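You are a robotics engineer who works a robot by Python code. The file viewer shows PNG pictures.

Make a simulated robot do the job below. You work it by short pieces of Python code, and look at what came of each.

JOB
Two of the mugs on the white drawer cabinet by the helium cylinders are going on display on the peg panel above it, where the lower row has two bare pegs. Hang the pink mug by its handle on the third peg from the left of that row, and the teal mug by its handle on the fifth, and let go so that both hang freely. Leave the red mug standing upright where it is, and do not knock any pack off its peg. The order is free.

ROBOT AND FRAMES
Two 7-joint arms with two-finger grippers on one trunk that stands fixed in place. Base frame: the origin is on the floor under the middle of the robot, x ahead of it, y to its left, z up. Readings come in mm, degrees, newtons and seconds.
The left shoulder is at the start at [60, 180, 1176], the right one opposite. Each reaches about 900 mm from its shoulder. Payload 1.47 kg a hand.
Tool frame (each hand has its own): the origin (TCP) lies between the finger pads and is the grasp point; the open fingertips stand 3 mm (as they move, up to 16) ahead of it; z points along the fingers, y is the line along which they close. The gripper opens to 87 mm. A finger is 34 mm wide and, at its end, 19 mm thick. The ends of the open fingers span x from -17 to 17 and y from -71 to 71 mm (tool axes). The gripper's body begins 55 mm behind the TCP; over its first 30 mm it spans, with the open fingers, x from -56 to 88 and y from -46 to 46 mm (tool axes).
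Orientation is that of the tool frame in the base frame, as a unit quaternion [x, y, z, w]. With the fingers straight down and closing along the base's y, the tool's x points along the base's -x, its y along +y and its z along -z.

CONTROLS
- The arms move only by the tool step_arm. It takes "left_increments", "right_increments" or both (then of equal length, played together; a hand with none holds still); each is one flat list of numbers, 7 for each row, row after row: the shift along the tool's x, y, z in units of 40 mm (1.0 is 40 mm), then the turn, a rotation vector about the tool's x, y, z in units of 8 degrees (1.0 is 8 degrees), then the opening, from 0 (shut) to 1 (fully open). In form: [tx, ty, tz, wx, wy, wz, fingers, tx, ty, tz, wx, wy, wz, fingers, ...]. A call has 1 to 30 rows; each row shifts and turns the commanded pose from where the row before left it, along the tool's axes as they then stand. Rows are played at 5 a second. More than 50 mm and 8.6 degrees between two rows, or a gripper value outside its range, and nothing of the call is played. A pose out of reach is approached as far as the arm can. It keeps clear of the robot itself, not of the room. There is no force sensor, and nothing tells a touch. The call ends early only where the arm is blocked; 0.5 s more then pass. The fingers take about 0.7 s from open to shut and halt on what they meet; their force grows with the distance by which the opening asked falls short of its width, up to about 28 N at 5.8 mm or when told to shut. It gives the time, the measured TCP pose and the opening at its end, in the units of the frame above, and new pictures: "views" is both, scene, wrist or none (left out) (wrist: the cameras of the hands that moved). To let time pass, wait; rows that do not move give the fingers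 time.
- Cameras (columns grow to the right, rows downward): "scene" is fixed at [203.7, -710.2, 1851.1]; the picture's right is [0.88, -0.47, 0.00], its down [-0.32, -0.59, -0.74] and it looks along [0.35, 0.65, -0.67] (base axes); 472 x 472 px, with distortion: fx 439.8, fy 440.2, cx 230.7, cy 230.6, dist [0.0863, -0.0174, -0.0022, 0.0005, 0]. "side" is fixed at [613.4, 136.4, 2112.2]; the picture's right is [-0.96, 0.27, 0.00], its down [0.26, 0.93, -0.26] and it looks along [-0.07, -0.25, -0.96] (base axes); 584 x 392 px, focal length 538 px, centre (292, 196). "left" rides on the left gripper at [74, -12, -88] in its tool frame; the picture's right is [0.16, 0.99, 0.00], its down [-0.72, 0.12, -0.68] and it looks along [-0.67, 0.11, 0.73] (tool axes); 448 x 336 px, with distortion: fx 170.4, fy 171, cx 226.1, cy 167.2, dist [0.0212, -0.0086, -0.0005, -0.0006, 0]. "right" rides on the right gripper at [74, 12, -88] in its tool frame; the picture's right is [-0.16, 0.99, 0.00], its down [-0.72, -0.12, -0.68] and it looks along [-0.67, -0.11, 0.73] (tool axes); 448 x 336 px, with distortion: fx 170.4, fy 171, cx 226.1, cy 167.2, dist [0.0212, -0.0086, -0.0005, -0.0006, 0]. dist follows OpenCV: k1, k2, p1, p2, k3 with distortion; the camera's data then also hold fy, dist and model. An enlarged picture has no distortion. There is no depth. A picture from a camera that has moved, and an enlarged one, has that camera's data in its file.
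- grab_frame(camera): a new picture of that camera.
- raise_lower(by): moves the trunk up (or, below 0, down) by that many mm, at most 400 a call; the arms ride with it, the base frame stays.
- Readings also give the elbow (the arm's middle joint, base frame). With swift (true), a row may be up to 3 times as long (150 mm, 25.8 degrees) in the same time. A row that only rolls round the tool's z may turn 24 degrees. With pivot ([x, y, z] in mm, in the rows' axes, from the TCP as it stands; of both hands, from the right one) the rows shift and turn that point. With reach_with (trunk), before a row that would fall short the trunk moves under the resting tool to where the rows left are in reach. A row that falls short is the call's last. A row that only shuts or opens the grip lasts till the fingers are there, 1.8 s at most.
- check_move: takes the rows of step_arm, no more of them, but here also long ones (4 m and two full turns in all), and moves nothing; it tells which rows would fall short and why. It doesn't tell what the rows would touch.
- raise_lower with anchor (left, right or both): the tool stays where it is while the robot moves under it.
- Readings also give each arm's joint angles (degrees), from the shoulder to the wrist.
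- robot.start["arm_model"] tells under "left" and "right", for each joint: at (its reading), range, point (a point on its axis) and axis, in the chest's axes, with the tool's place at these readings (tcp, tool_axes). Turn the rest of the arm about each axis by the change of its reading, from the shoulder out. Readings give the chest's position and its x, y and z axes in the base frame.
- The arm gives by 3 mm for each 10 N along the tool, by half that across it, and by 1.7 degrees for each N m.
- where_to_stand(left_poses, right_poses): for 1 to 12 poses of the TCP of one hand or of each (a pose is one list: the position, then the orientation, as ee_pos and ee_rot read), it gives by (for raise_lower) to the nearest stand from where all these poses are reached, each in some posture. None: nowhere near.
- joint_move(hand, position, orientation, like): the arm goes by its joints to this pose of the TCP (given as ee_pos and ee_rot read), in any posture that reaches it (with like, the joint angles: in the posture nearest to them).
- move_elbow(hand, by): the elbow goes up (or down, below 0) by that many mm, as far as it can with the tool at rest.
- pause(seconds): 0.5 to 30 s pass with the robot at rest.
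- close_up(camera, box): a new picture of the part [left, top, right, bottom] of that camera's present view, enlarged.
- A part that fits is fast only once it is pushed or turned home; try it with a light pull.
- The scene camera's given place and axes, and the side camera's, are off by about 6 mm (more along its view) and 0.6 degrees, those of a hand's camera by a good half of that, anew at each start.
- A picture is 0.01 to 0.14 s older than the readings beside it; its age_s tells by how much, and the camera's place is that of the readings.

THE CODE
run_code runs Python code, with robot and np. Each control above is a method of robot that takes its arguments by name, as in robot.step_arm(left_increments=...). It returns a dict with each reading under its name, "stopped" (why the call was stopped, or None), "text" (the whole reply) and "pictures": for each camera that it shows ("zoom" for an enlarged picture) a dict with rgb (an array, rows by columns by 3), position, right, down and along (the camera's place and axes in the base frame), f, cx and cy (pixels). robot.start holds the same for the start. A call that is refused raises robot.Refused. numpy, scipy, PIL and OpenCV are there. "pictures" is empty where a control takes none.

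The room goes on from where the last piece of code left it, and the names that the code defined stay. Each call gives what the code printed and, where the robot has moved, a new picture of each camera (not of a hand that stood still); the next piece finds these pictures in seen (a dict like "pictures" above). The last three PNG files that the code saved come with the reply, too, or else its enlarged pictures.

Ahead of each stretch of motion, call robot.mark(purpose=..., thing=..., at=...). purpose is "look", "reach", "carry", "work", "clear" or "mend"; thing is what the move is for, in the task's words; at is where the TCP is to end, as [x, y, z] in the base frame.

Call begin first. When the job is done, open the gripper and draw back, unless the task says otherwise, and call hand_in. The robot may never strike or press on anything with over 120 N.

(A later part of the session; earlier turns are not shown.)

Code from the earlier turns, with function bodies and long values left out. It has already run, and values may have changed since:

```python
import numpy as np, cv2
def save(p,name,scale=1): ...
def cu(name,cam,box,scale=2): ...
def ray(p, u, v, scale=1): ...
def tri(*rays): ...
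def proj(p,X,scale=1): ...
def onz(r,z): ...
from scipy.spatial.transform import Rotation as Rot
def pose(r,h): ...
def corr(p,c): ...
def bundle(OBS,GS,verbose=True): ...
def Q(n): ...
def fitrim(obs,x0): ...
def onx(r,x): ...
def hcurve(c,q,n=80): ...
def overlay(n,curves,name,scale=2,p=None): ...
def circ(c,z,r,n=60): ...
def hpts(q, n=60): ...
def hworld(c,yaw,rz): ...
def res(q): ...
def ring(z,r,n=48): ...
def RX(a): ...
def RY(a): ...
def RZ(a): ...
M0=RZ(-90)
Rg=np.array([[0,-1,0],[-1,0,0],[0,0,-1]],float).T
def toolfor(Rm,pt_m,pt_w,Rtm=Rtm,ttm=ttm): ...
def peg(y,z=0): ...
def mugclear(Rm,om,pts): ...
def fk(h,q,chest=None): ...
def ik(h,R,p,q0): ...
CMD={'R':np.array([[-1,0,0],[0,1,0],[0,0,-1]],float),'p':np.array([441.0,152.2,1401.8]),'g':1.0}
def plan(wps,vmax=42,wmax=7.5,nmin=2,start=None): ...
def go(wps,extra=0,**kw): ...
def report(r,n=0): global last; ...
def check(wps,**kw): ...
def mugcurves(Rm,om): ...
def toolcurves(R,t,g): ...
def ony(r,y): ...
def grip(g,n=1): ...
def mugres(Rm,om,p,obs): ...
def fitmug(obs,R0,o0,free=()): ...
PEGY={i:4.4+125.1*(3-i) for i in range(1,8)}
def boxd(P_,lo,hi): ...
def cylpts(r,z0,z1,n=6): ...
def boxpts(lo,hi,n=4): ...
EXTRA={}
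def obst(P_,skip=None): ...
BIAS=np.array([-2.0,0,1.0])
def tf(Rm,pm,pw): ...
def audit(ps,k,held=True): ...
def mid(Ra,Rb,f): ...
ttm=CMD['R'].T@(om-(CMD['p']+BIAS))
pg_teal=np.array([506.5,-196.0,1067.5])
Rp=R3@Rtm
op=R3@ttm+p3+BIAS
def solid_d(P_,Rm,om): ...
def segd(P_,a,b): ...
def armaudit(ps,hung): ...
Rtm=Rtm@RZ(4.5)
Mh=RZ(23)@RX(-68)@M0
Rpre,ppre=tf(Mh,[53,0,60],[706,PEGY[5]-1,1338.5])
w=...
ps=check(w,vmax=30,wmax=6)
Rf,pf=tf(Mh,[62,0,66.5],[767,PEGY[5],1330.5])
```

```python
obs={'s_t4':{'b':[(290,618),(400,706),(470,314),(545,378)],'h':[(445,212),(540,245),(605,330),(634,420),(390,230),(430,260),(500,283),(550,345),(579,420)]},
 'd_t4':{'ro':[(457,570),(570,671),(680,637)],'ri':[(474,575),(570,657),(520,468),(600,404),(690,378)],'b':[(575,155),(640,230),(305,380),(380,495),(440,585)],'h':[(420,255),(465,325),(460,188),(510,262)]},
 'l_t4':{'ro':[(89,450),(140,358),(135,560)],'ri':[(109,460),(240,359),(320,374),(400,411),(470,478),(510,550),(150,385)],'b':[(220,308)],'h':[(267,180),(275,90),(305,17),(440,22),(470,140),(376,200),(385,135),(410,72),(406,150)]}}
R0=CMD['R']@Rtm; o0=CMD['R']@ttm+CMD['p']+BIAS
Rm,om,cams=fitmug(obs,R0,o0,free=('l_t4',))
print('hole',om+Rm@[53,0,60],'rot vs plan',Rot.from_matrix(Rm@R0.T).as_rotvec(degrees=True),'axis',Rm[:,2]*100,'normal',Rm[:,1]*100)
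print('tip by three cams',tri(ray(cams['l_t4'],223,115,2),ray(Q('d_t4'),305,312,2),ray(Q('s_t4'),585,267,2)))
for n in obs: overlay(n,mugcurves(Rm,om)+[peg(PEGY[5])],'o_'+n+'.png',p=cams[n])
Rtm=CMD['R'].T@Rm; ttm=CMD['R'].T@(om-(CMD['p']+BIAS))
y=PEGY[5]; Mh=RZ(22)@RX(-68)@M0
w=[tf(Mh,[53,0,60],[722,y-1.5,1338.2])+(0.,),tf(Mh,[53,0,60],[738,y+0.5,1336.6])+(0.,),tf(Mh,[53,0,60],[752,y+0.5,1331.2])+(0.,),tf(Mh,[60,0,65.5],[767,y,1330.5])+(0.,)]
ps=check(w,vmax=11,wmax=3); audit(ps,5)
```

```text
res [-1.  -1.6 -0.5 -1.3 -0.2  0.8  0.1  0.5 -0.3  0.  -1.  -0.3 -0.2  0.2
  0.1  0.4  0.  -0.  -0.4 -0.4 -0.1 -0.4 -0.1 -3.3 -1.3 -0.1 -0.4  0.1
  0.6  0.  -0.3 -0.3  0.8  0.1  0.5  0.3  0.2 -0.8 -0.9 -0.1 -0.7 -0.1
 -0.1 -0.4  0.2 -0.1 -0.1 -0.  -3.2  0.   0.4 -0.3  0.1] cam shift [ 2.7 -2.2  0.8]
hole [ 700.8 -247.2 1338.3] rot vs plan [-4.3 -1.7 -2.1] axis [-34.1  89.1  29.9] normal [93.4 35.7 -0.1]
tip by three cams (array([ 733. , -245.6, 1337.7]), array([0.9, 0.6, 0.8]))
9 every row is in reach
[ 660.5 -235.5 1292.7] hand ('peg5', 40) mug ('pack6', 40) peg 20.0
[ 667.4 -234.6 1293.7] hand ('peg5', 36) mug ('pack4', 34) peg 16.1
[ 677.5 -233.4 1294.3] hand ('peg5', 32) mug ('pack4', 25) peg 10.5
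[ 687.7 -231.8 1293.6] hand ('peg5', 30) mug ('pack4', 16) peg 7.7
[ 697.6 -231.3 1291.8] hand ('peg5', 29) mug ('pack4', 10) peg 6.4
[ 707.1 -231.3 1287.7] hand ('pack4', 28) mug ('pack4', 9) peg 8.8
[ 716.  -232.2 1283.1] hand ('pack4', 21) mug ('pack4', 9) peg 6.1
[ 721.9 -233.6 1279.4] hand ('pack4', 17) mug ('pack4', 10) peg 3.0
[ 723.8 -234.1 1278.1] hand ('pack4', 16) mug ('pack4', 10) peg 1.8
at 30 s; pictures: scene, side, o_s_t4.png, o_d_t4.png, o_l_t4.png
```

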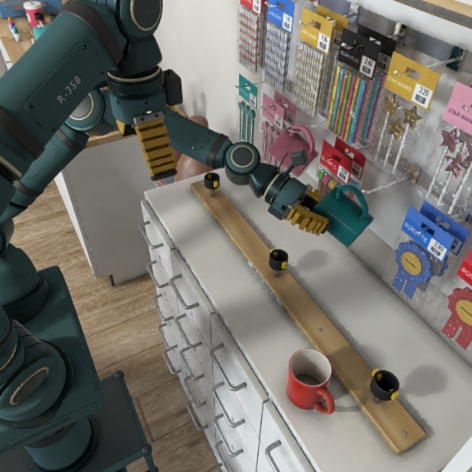

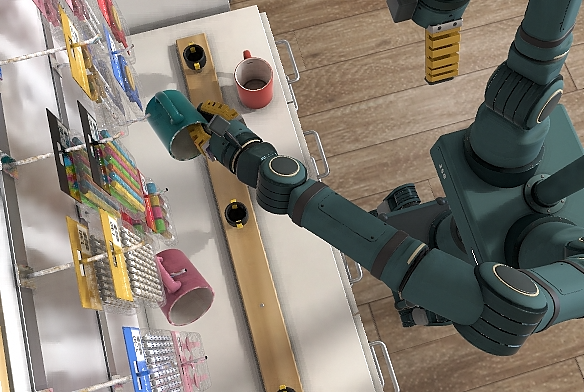

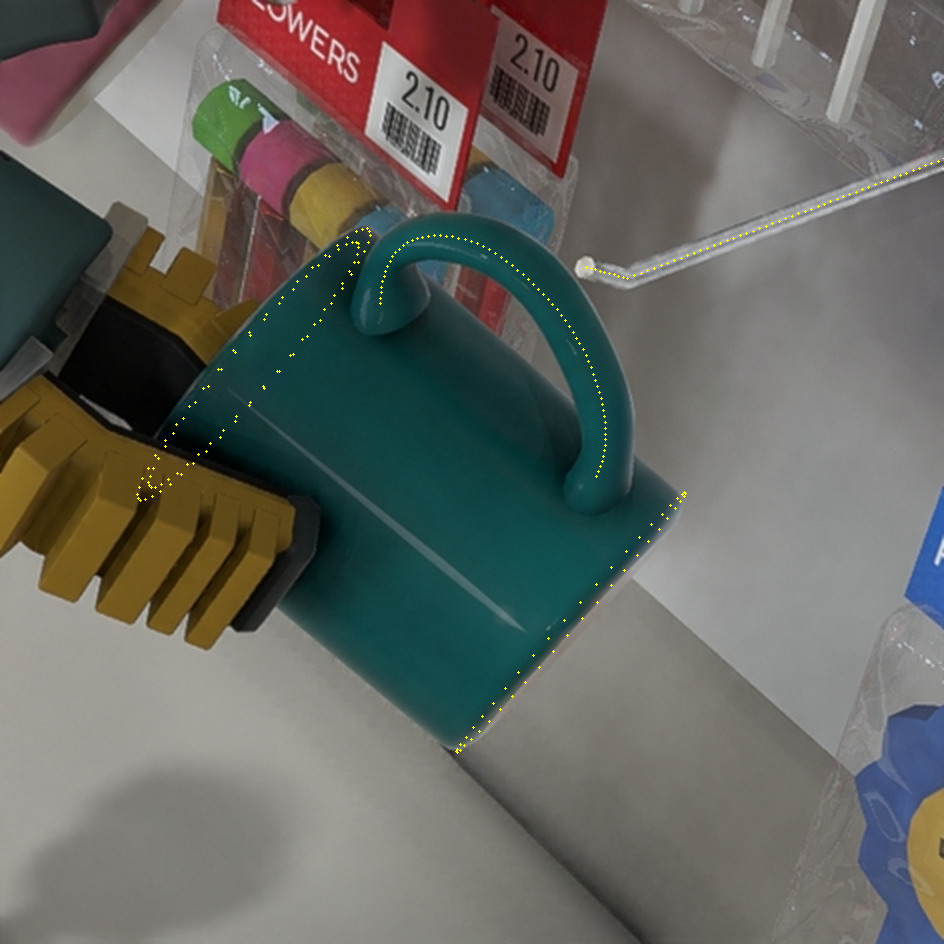

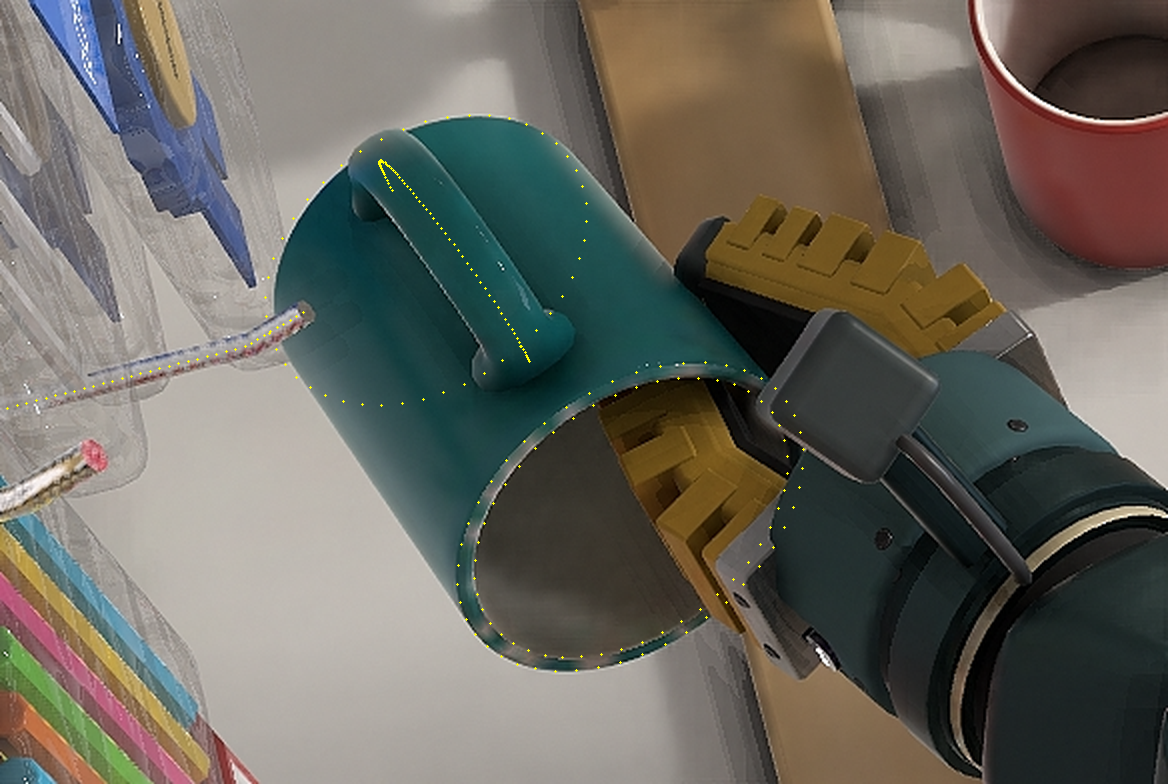

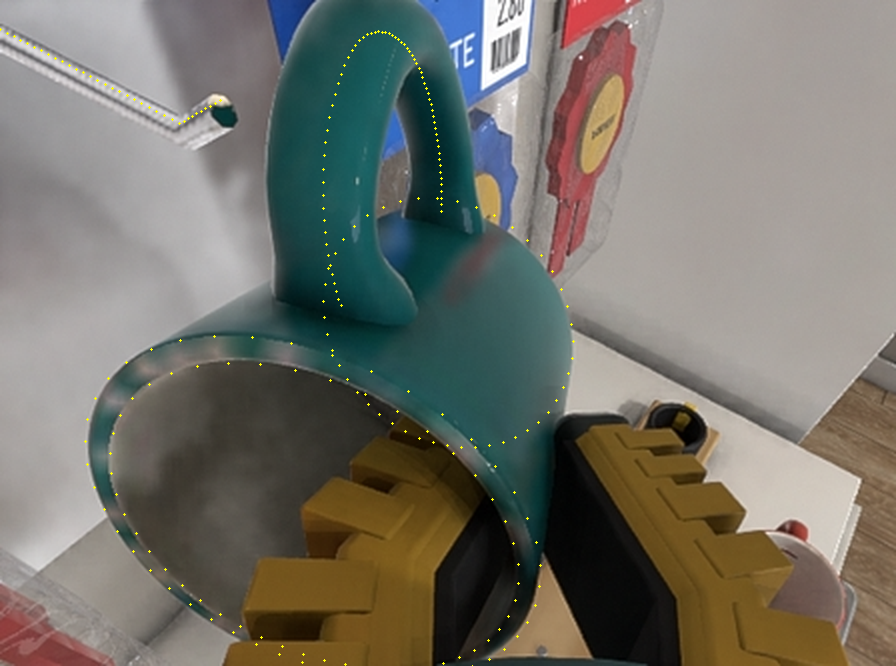

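```python
w=[(R,p+[0,0,-0.8],g) for R,p,g in w]
robot.mark(purpose='carry',thing='teal mug',at=[float(x) for x in w[-1][1]])
r=go(w,vmax=11,wmax=3)
cu('l_t5','left',[60,0,340,210]); cu('s_t5','scene',[320,150,430,260]); cu('d_t5','side',[85,75,235,175])
Rm=CMD['R']@Rtm; om=CMD['R']@ttm+CMD['p']+BIAS
for n in ('l_t5','s_t5','d_t5'): overlay(n,mugcurves(Rm,om),'o_'+n+'.png')
```

```text
rows 9 stopped None clock 32.4 pos [ 724.6 -235.6 1276.3] err [-1.2 -1.5  0. ] rot err [-0.  -0.1  0.2] open 0.0
joints [-19.1, 58.0, 20.0, 56.0, 15.8, 22.2, 122.0] elbow [365.0, 122.9, 1372.0] chest [31.8, -0.2, 1176.3]
l_t5 1.61 times; it has an f, cx and cy of its own 273.8 264.8 264.2 (333, 448, 3)
s_t5 4.33 times; it has an f, cx and cy of its own 1902.4 -379.5 345.3 (472, 472, 3)
d_t5 3.89 times; it has an f, cx and cy of its own 2092.7 805.9 472.4 (392, 584, 3)
at 32 s; pictures: scene, left, side, o_l_t5.png, o_s_t5.png, o_d_t5.png
```

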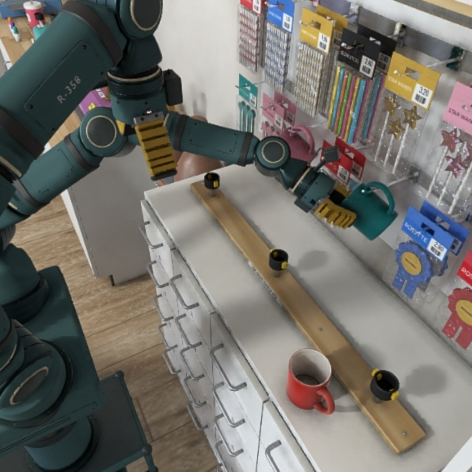

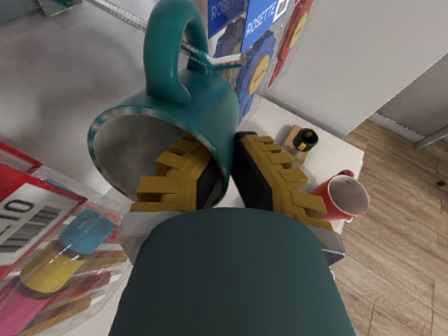

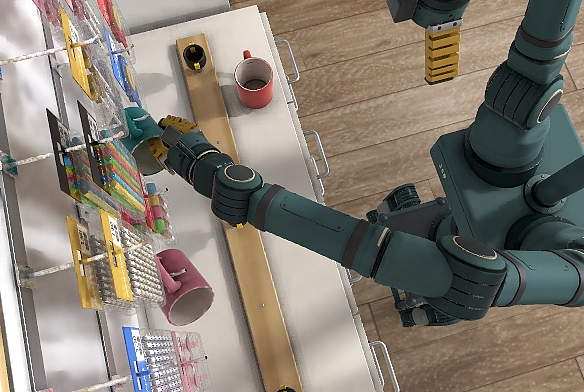

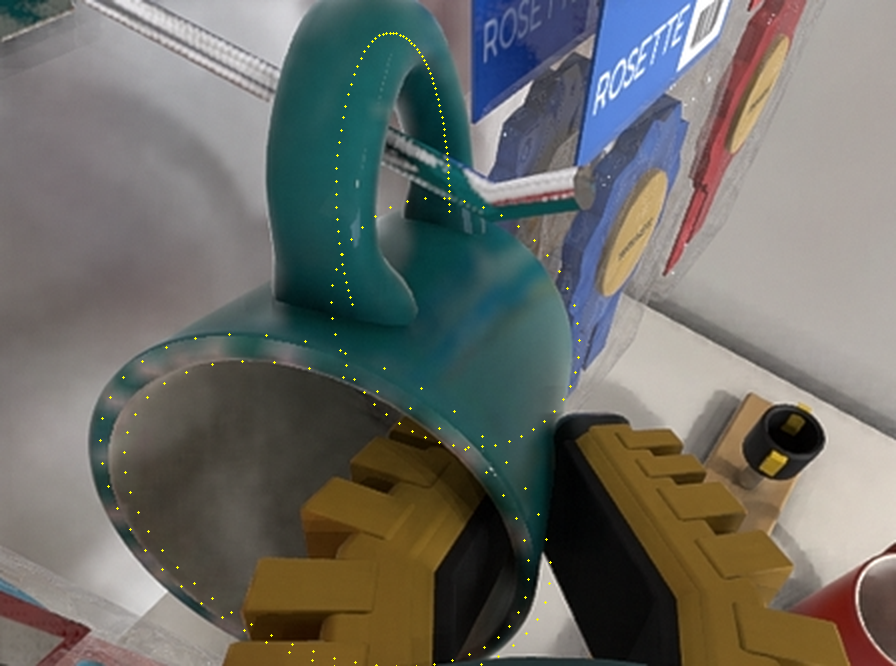

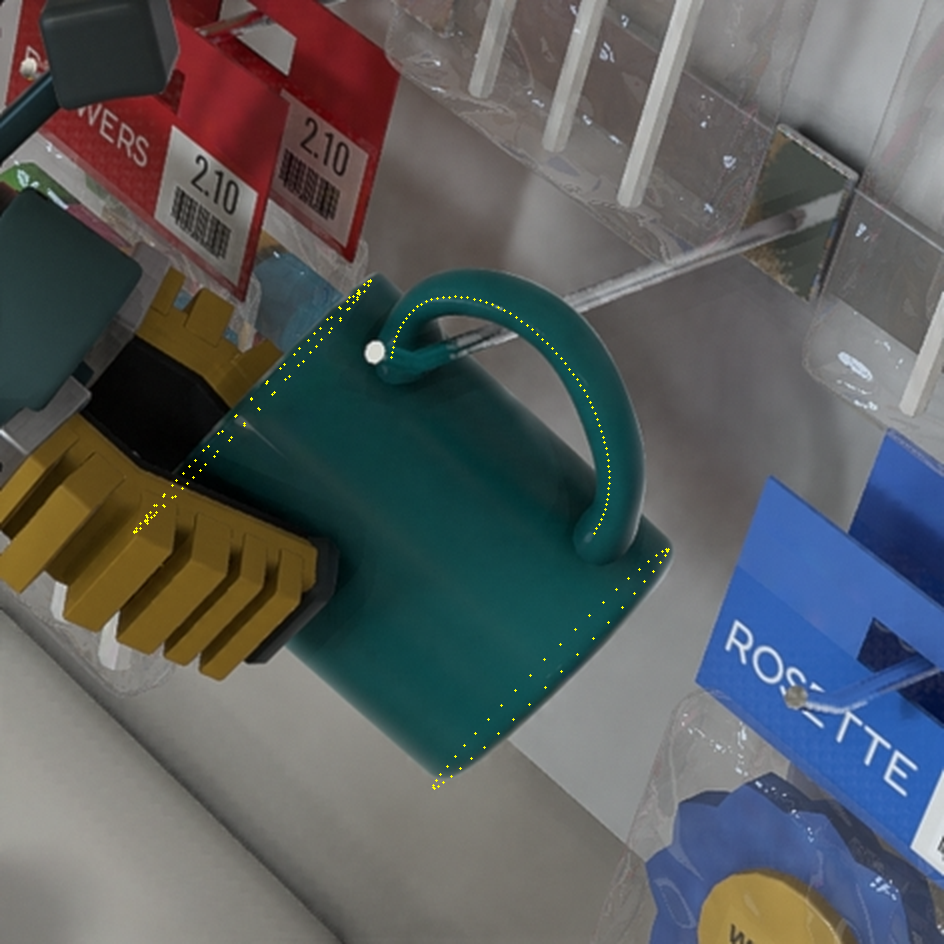

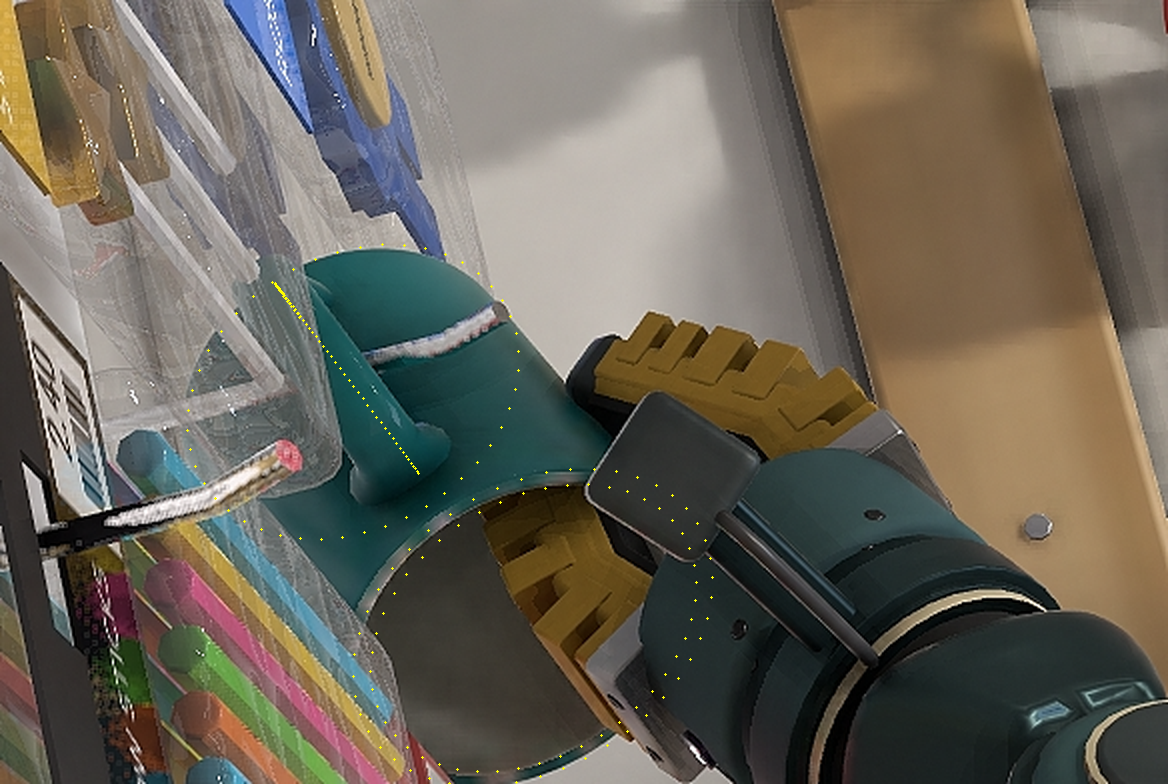

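```python
pl=CMD['p']+[0,-0.5,-3.3]
robot.mark(purpose='carry',thing='teal mug',at=[float(x) for x in pl])
r=go([(CMD['R'],pl,0.0)],vmax=5)
robot.mark(purpose='clear',thing='teal mug',at=[float(x) for x in pl-CMD['R'][:,2]*75])
r=grip(0.4)
cu('l_t6','left',[60,0,340,210]); cu('s_t6','scene',[320,150,430,260]); cu('d_t6','side',[85,75,235,175])
R5=CMD['R'].copy(); p5=CMD['p'].copy(); Rt=R5@Rtm; ot=R5@ttm+p5+BIAS
pe=p5-R5[:,2]*80+[-110,15,5]
w_out=[(R5,p5-R5[:,2]*58,0.4),(R5,p5-R5[:,2]*78+[-40,0,0],0.4),(R5,pe,1.0)]
ps=check(w_out,vmax=26,wmax=6); armaudit(ps,[(Rp,op),(Rt,ot)]); print([round(g,2) for _,_,g in ps])
```

```text
rows 2 stopped None clock 33.3 pos [ 724.3 -235.4 1274.3] err [-1.5 -0.8  1.3] rot err [-0.1 -0.3  0.2] open 0.0
joints [-18.9, 58.0, 20.3, 56.5, 15.9, 21.6, 121.6] elbow [363.1, 125.2, 1371.0] chest [31.6, -0.1, 1176.3]
rows 1 stopped None clock 34.0 pos [ 724.3 -235.3 1274.6] err [-1.5 -0.7  1.6] rot err [-0.1 -0.1  0.2] open 36.5
joints [-19.0, 58.0, 20.0, 56.2, 15.9, 22.1, 121.9] elbow [366.1, 122.8, 1369.2] chest [31.5, -0.1, 1176.3]
l_t6 1.61 times; it has an f, cx and cy of its own 273.8 264.8 264.2 (333, 448, 3)
s_t6 4.33 times; it has an f, cx and cy of its own 1902.4 -379.5 345.3 (472, 472, 3)
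d_t6 3.89 times; it has an f, cx and cy of its own 2092.7 805.9 472.4 (392, 584, 3)
10 every row is in reach
[ 724.5 -229.1 1275.6] ('pack4', 13) hung [78, 10] forearm-right 178 elbow [ 366.5  129.5 1371.9]
[ 718.7 -213.6 1283. ] ('pack4', 12) hung [77, 10] forearm-right 181 elbow [ 361.5  145.6 1382.7]
[ 706.6 -195.5 1291.7] ('pack4', 12) hung [81, 15] forearm-right 183 elbow [ 352.4  166.7 1397.5]
[ 690.9 -184.4 1297.1] ('pack4', 21) hung [87, 29] forearm-right 182 elbow [ 342.3  183.4 1410.5]
[ 668.2 -177.3 1300.6] ('peg4', 37) hung [100, 45] forearm-right 176 elbow [ 329.2  199.4 1424.6]
[ 644.6 -171.3 1303.2] ('peg4', 55) hung [114, 62] forearm-right 168 elbow [ 315.7  213.9 1436.9]
[ 622.  -165.4 1305.5] ('peg4', 73) hung [128, 78] forearm-right 160 elbow [ 302.5  226.8 1447.2]
[ 599.2 -160.1 1307.3] ('peg4', 90) hung [143, 96] forearm-right 151 elbow [ 289.1  238.6 1456.3]
[ 583.5 -156.9 1308.3] ('peg4', 104) hung [153, 110] forearm-right 144 elbow [ 279.9  246.1 1461.9]
[ 578.2 -155.9 1308.5] ('peg4', 108) hung [157, 114] forearm-right 142 elbow [ 276.8  248.4 1463.7]
[np.float64(0.4), np.float64(0.4), np.float64(0.4), np.float64(0.4), np.float64(0.4), np.float64(0.4), np.float64(0.51), np.float64(0.74), np.float64(0.93), np.float64(1.0)]
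at 34 s; pictures: scene, left, side, l_t6.png, s_t6.png, d_t6.png
```

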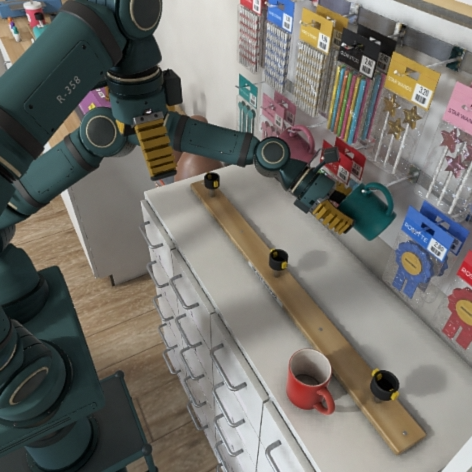

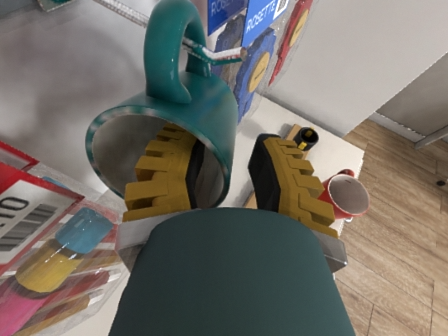

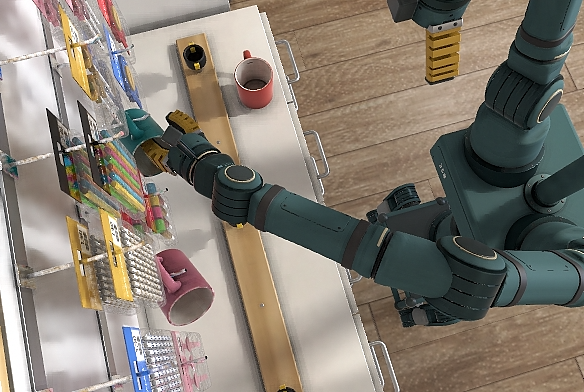

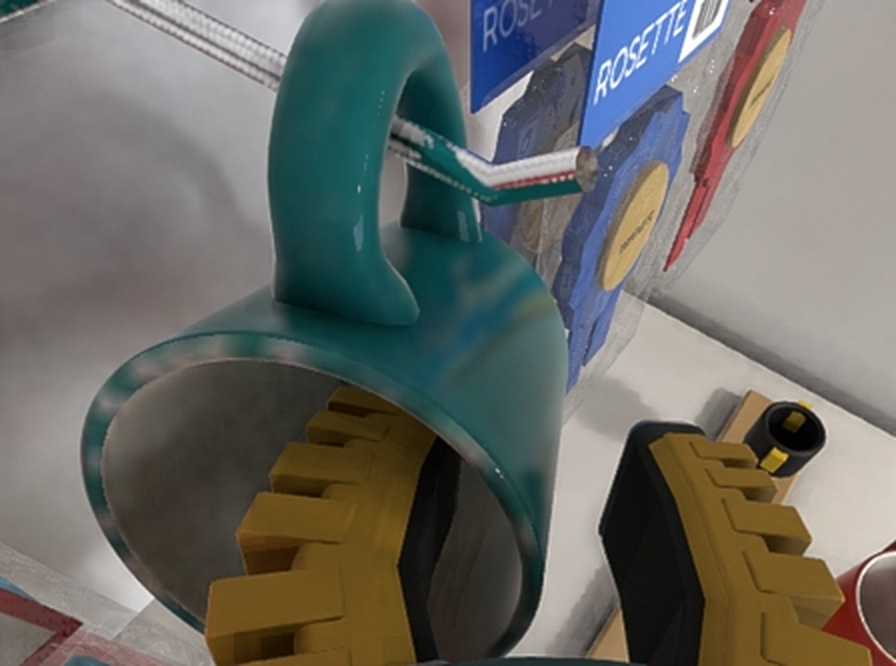

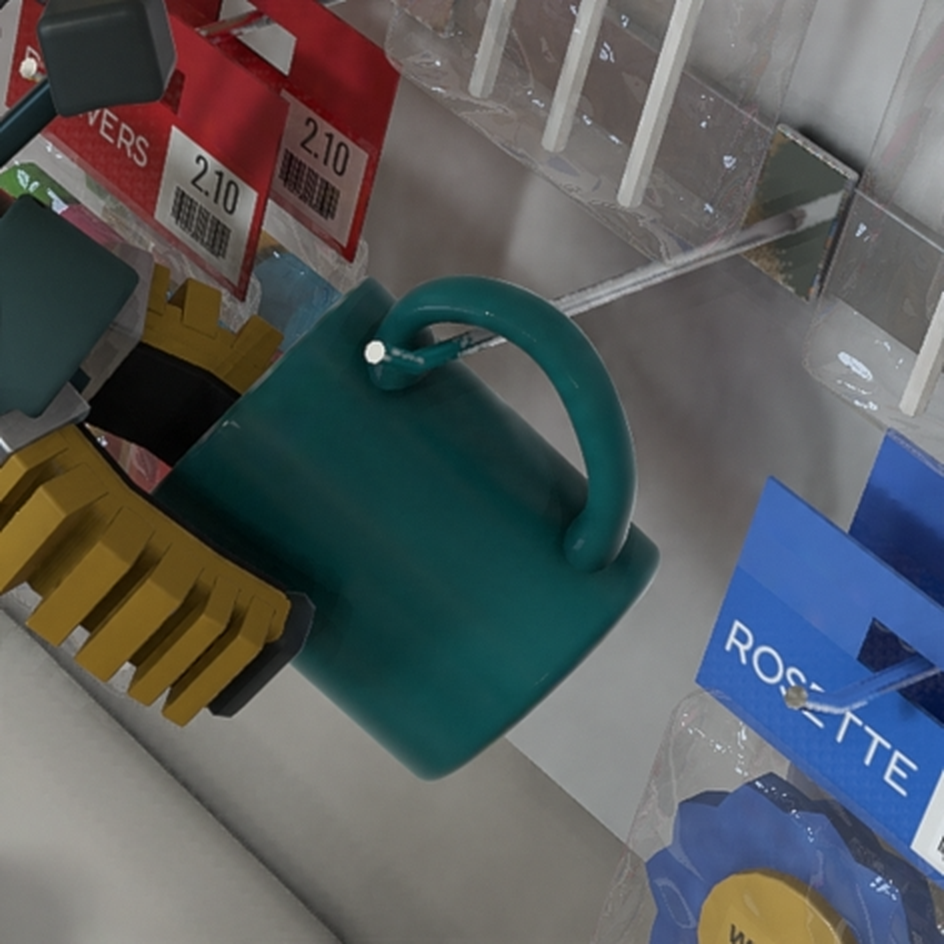

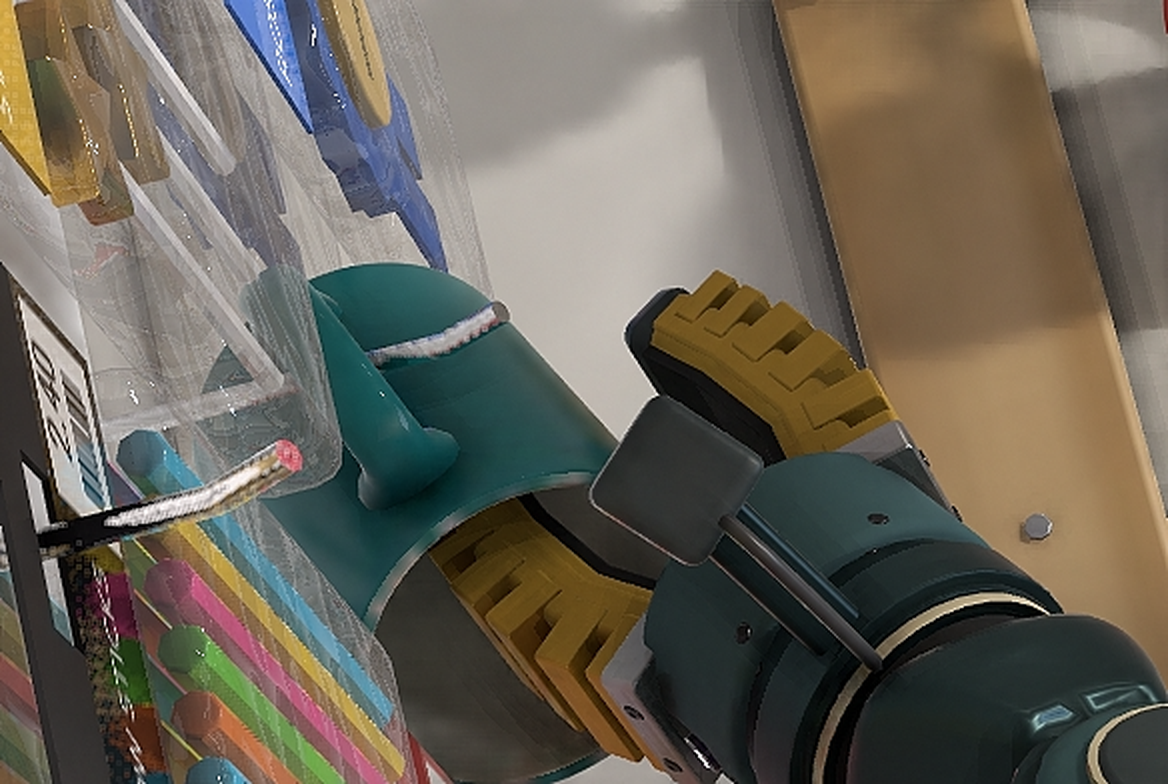

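```python
w_out=[(R5,p5-R5[:,2]*56+[-4,0,0],0.4),(mid(R5,Rg,0.1),p5-R5[:,2]*78+[-42,0,-8],0.4),(mid(R5,Rg,0.3),pe+[0,15,-25],1.0)]
ps=check(w_out,vmax=24,wmax=6); armaudit(ps,[(Rp,op),(Rt,ot)])
robot.mark(purpose='clear',thing='teal mug',at=[float(x) for x in w_out[-1][1]])
r=go(w_out,vmax=24,wmax=6)
cu('s_f1','scene',[240,90,460,310]); cu('s_f2','scene',[320,150,430,260]); cu('d_f1','side',[20,70,300,340])
```

```text
10 every row is in reach
[ 724.  -229.3 1276. ] ('pack4', 14) hung [78, 10] forearm-right 177 elbow [ 366.2  129.4 1372.3]
[ 717.1 -214.5 1284.4] ('pack4', 13) hung [80, 10] forearm-right 179 elbow [ 360.5  145.4 1384.1]
[ 703.7 -196.9 1292.8] ('pack4', 15) hung [84, 13] forearm-right 181 elbow [ 350.9  166.8 1399.5]
[ 686.7 -185.4 1294.5] ('pack4', 26) hung [90, 28] forearm-right 180 elbow [ 340.5  183.4 1412.7]
[ 663.3 -177.9 1294.7] ('peg4', 43) hung [102, 43] forearm-right 167 elbow [ 323.5  188.4 1431.2]
[ 640.3 -169.7 1294.6] ('peg4', 60) hung [114, 58] forearm-right 155 elbow [ 306.   191.3 1447.9]
[ 618.6 -160.4 1292.5] ('peg4', 77) hung [124, 73] forearm-right 145 elbow [ 289.7  194.3 1461.6]
[ 597.3 -150.5 1288.3] ('peg4', 96) hung [135, 90] forearm-right 136 elbow [ 274.4  196.5 1473.1]
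[ 582.9 -143.4 1284.8] ('peg4', 109) hung [142, 103] forearm-right 131 elbow [ 264.6  197.6 1479.8]
[ 578.2 -140.9 1283.5] ('peg4', 114) hung [145, 108] forearm-right 129 elbow [ 261.4  197.9 1481.9]
rows 10 stopped None clock 36.6 pos [ 576.3 -140.6 1285.4] err [-1.9  0.3  1.9] rot err [-0.2 -0.  -0. ] open 87.2
joints [-22.1, 30.6, 11.2, 89.9, 8.8, 31.5, 128.4] elbow [258.4, 197.1, 1482.7] chest [31.4, -0.0, 1175.6]
s_f1 2.16 times; it has an f, cx and cy of its own 951.6 -16.6 300.6 (472, 472, 3)
s_f2 4.33 times; it has an f, cx and cy of its own 1902.4 -379.5 345.3 (472, 472, 3)
d_f1 1.45 times; it has an f, cx and cy of its own 780.4 423.9 182.9 (392, 584, 3)
at 37 s; pictures: scene, left, side, s_f1.png, s_f2.png, d_f1.png
```

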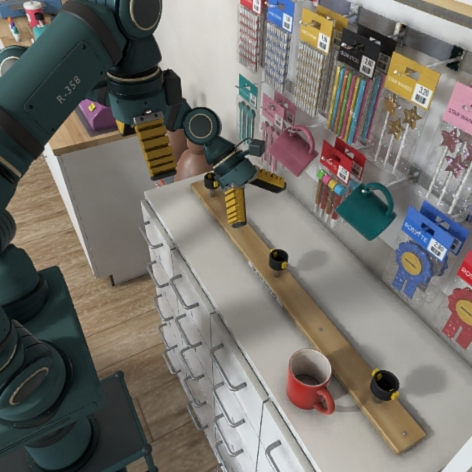

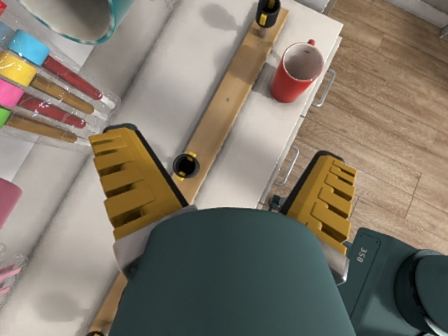

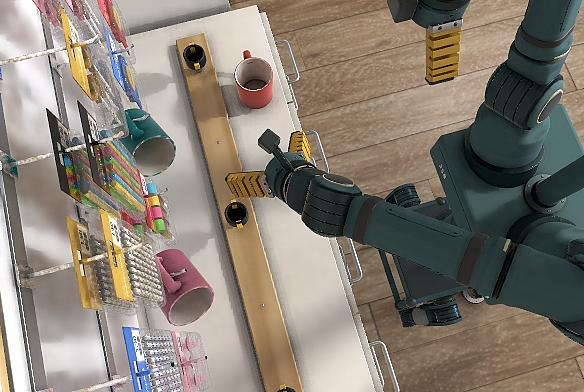

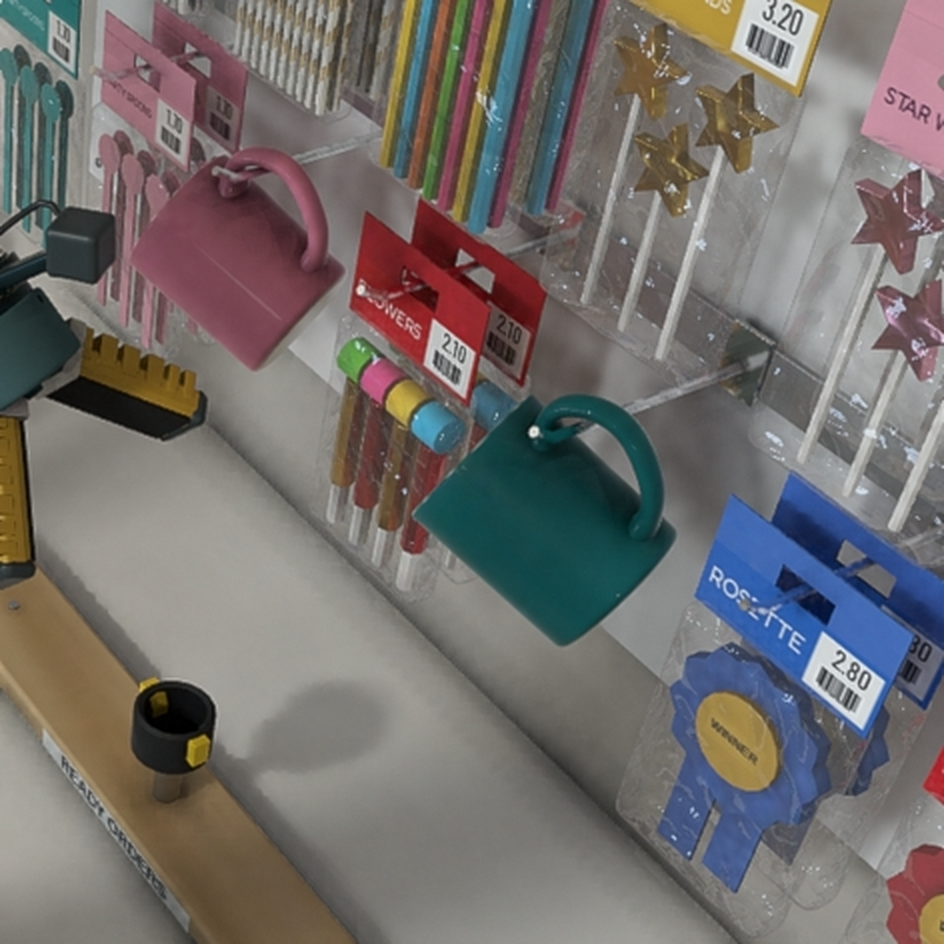

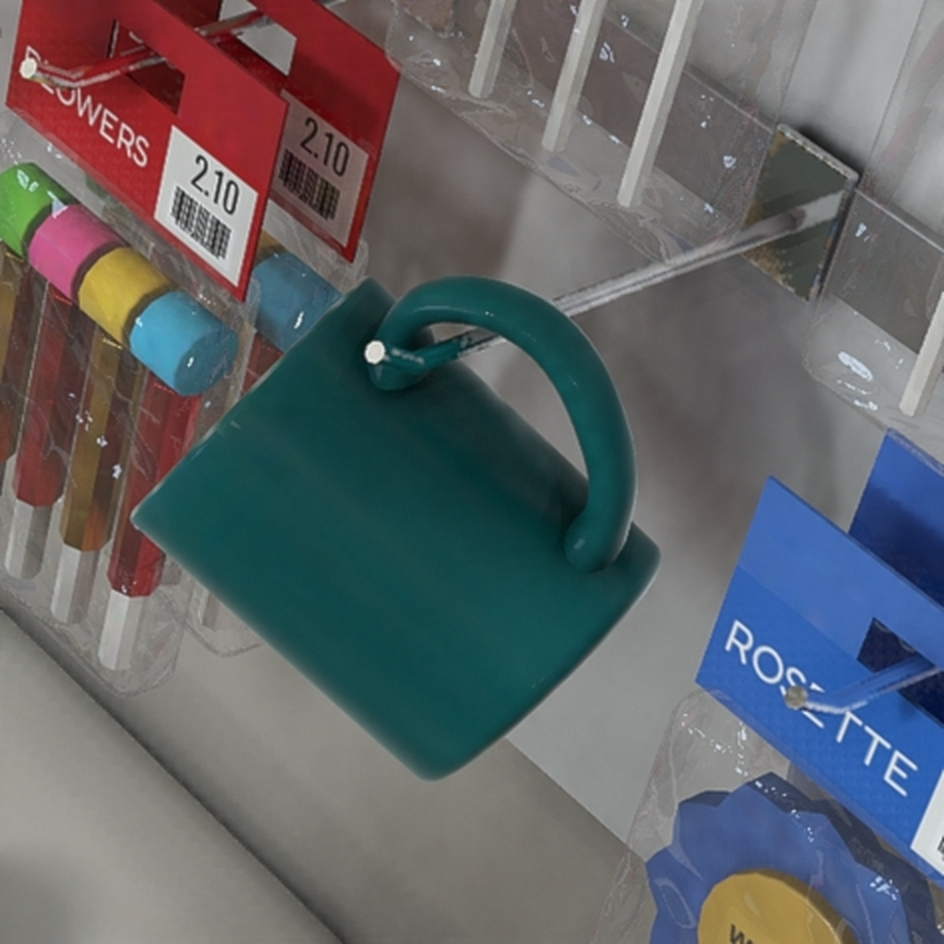

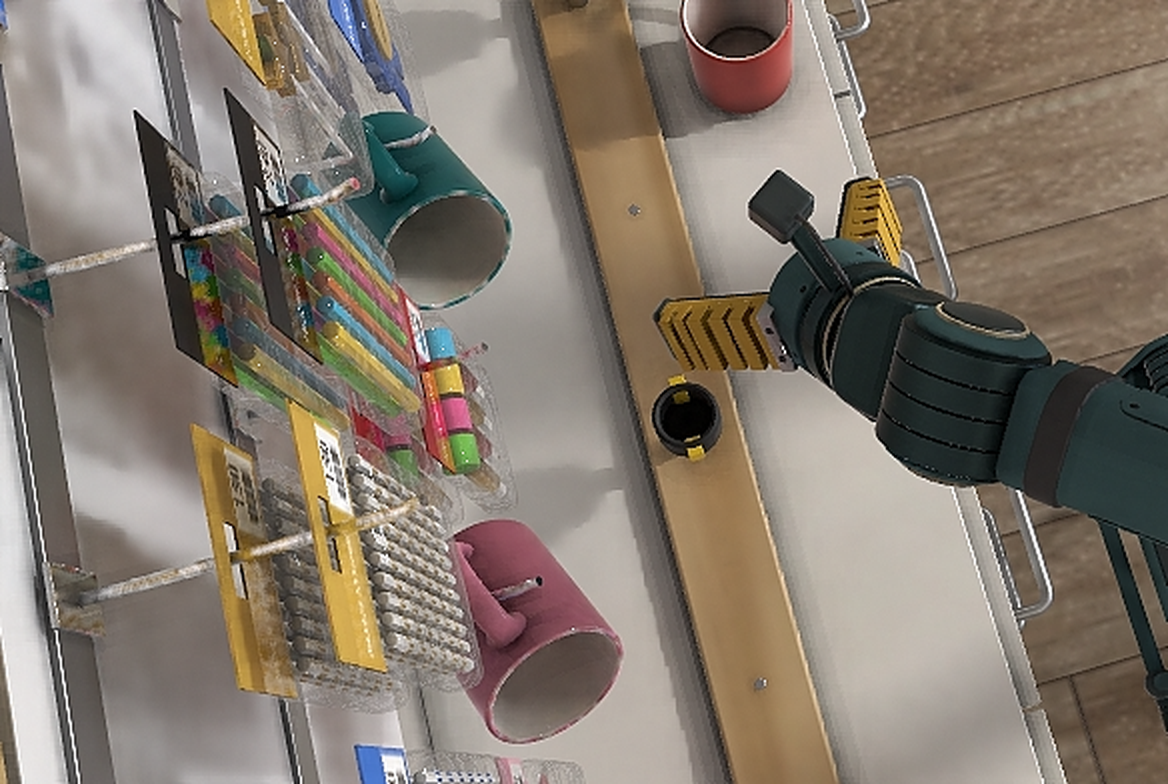

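```python
cu('d_f2','side',[85,85,205,205]); cu('d_f3','side',[125,235,265,345]); cu('l_f1','left',[0,0,200,150])
s0=robot.start['pictures']['scene']['rgb'].astype(float); s1=seen['scene']['rgb'].astype(float)
print('red mug change',np.abs(s0-s1)[345:420,280:340].mean(),'packs upper',np.abs(s0-s1)[0:120,300:472].mean())
```

```text
d_f2 3.27 times; it has an f, cx and cy of its own 1755.8 772.2 362.6 (392, 584, 3)
d_f3 3.56 times; it has an f, cx and cy of its own 1915.5 637.7 -139.0 (392, 584, 3)
l_f1 2.21 times; it has an f, cx and cy of its own 377.4 503.3 369.8 (333, 448, 3)
red mug change 1.582962962962963 packs upper 3.8987080103359175
at 37 s; pictures: d_f2.png, d_f3.png, l_f1.png
```

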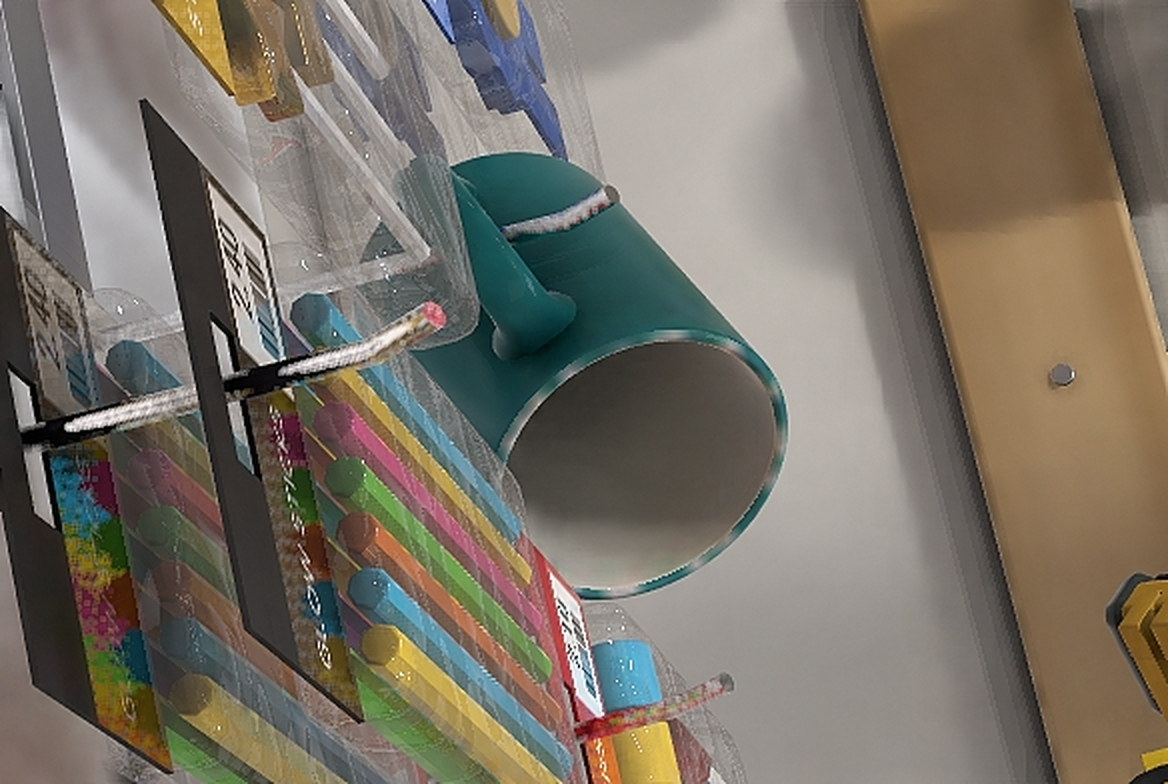

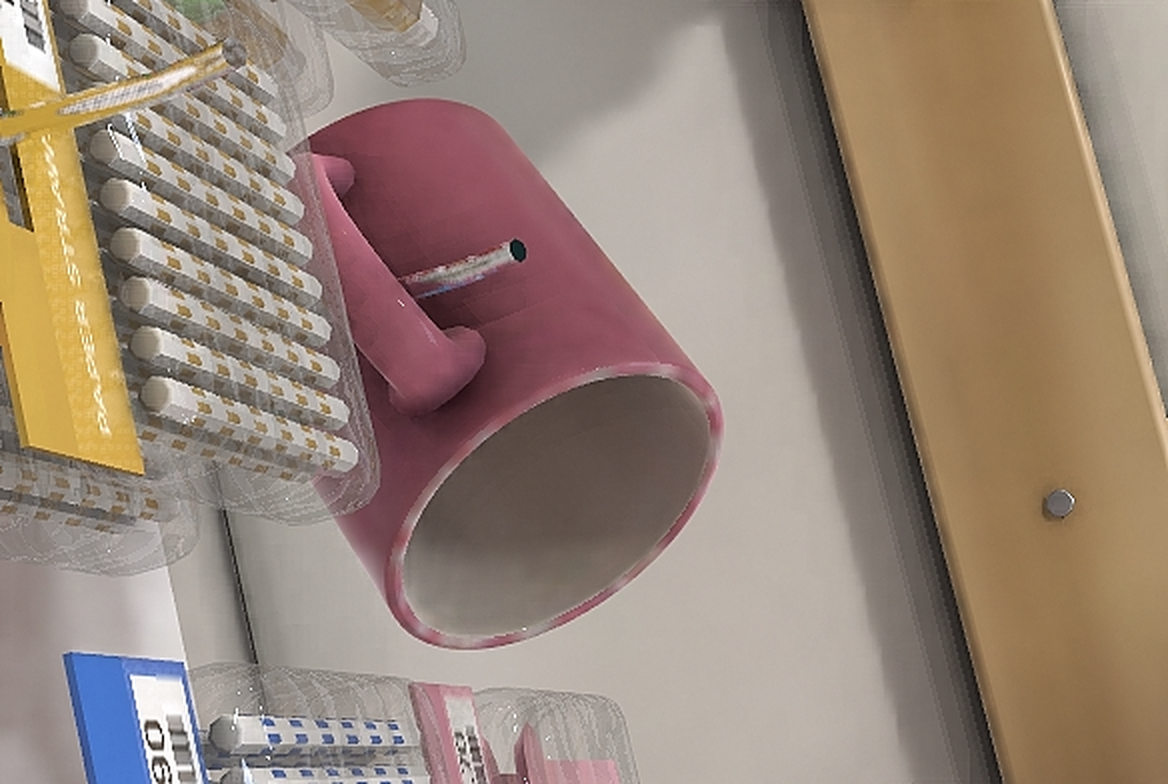

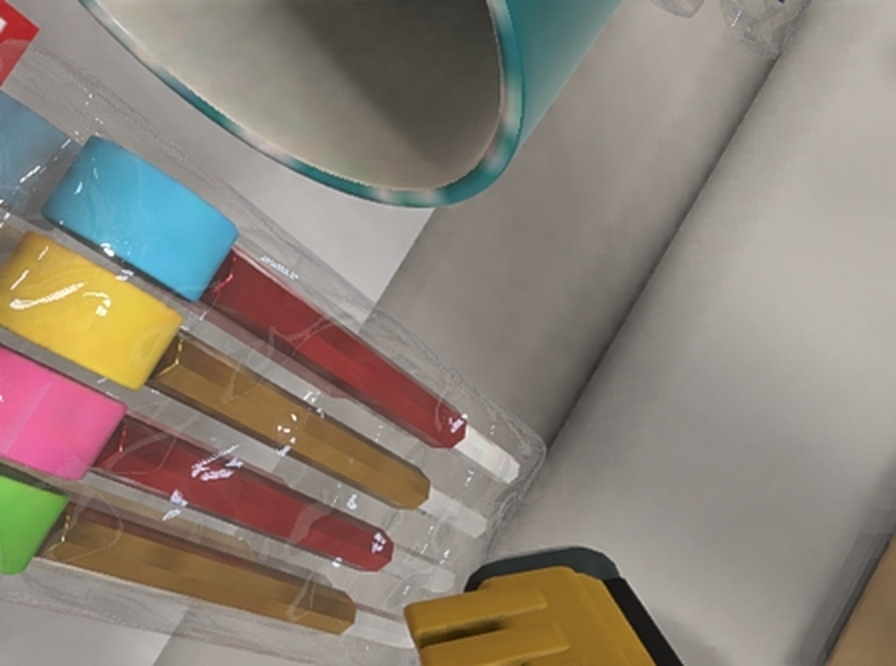

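Request:
hand_in()

```text
Handed in.
```

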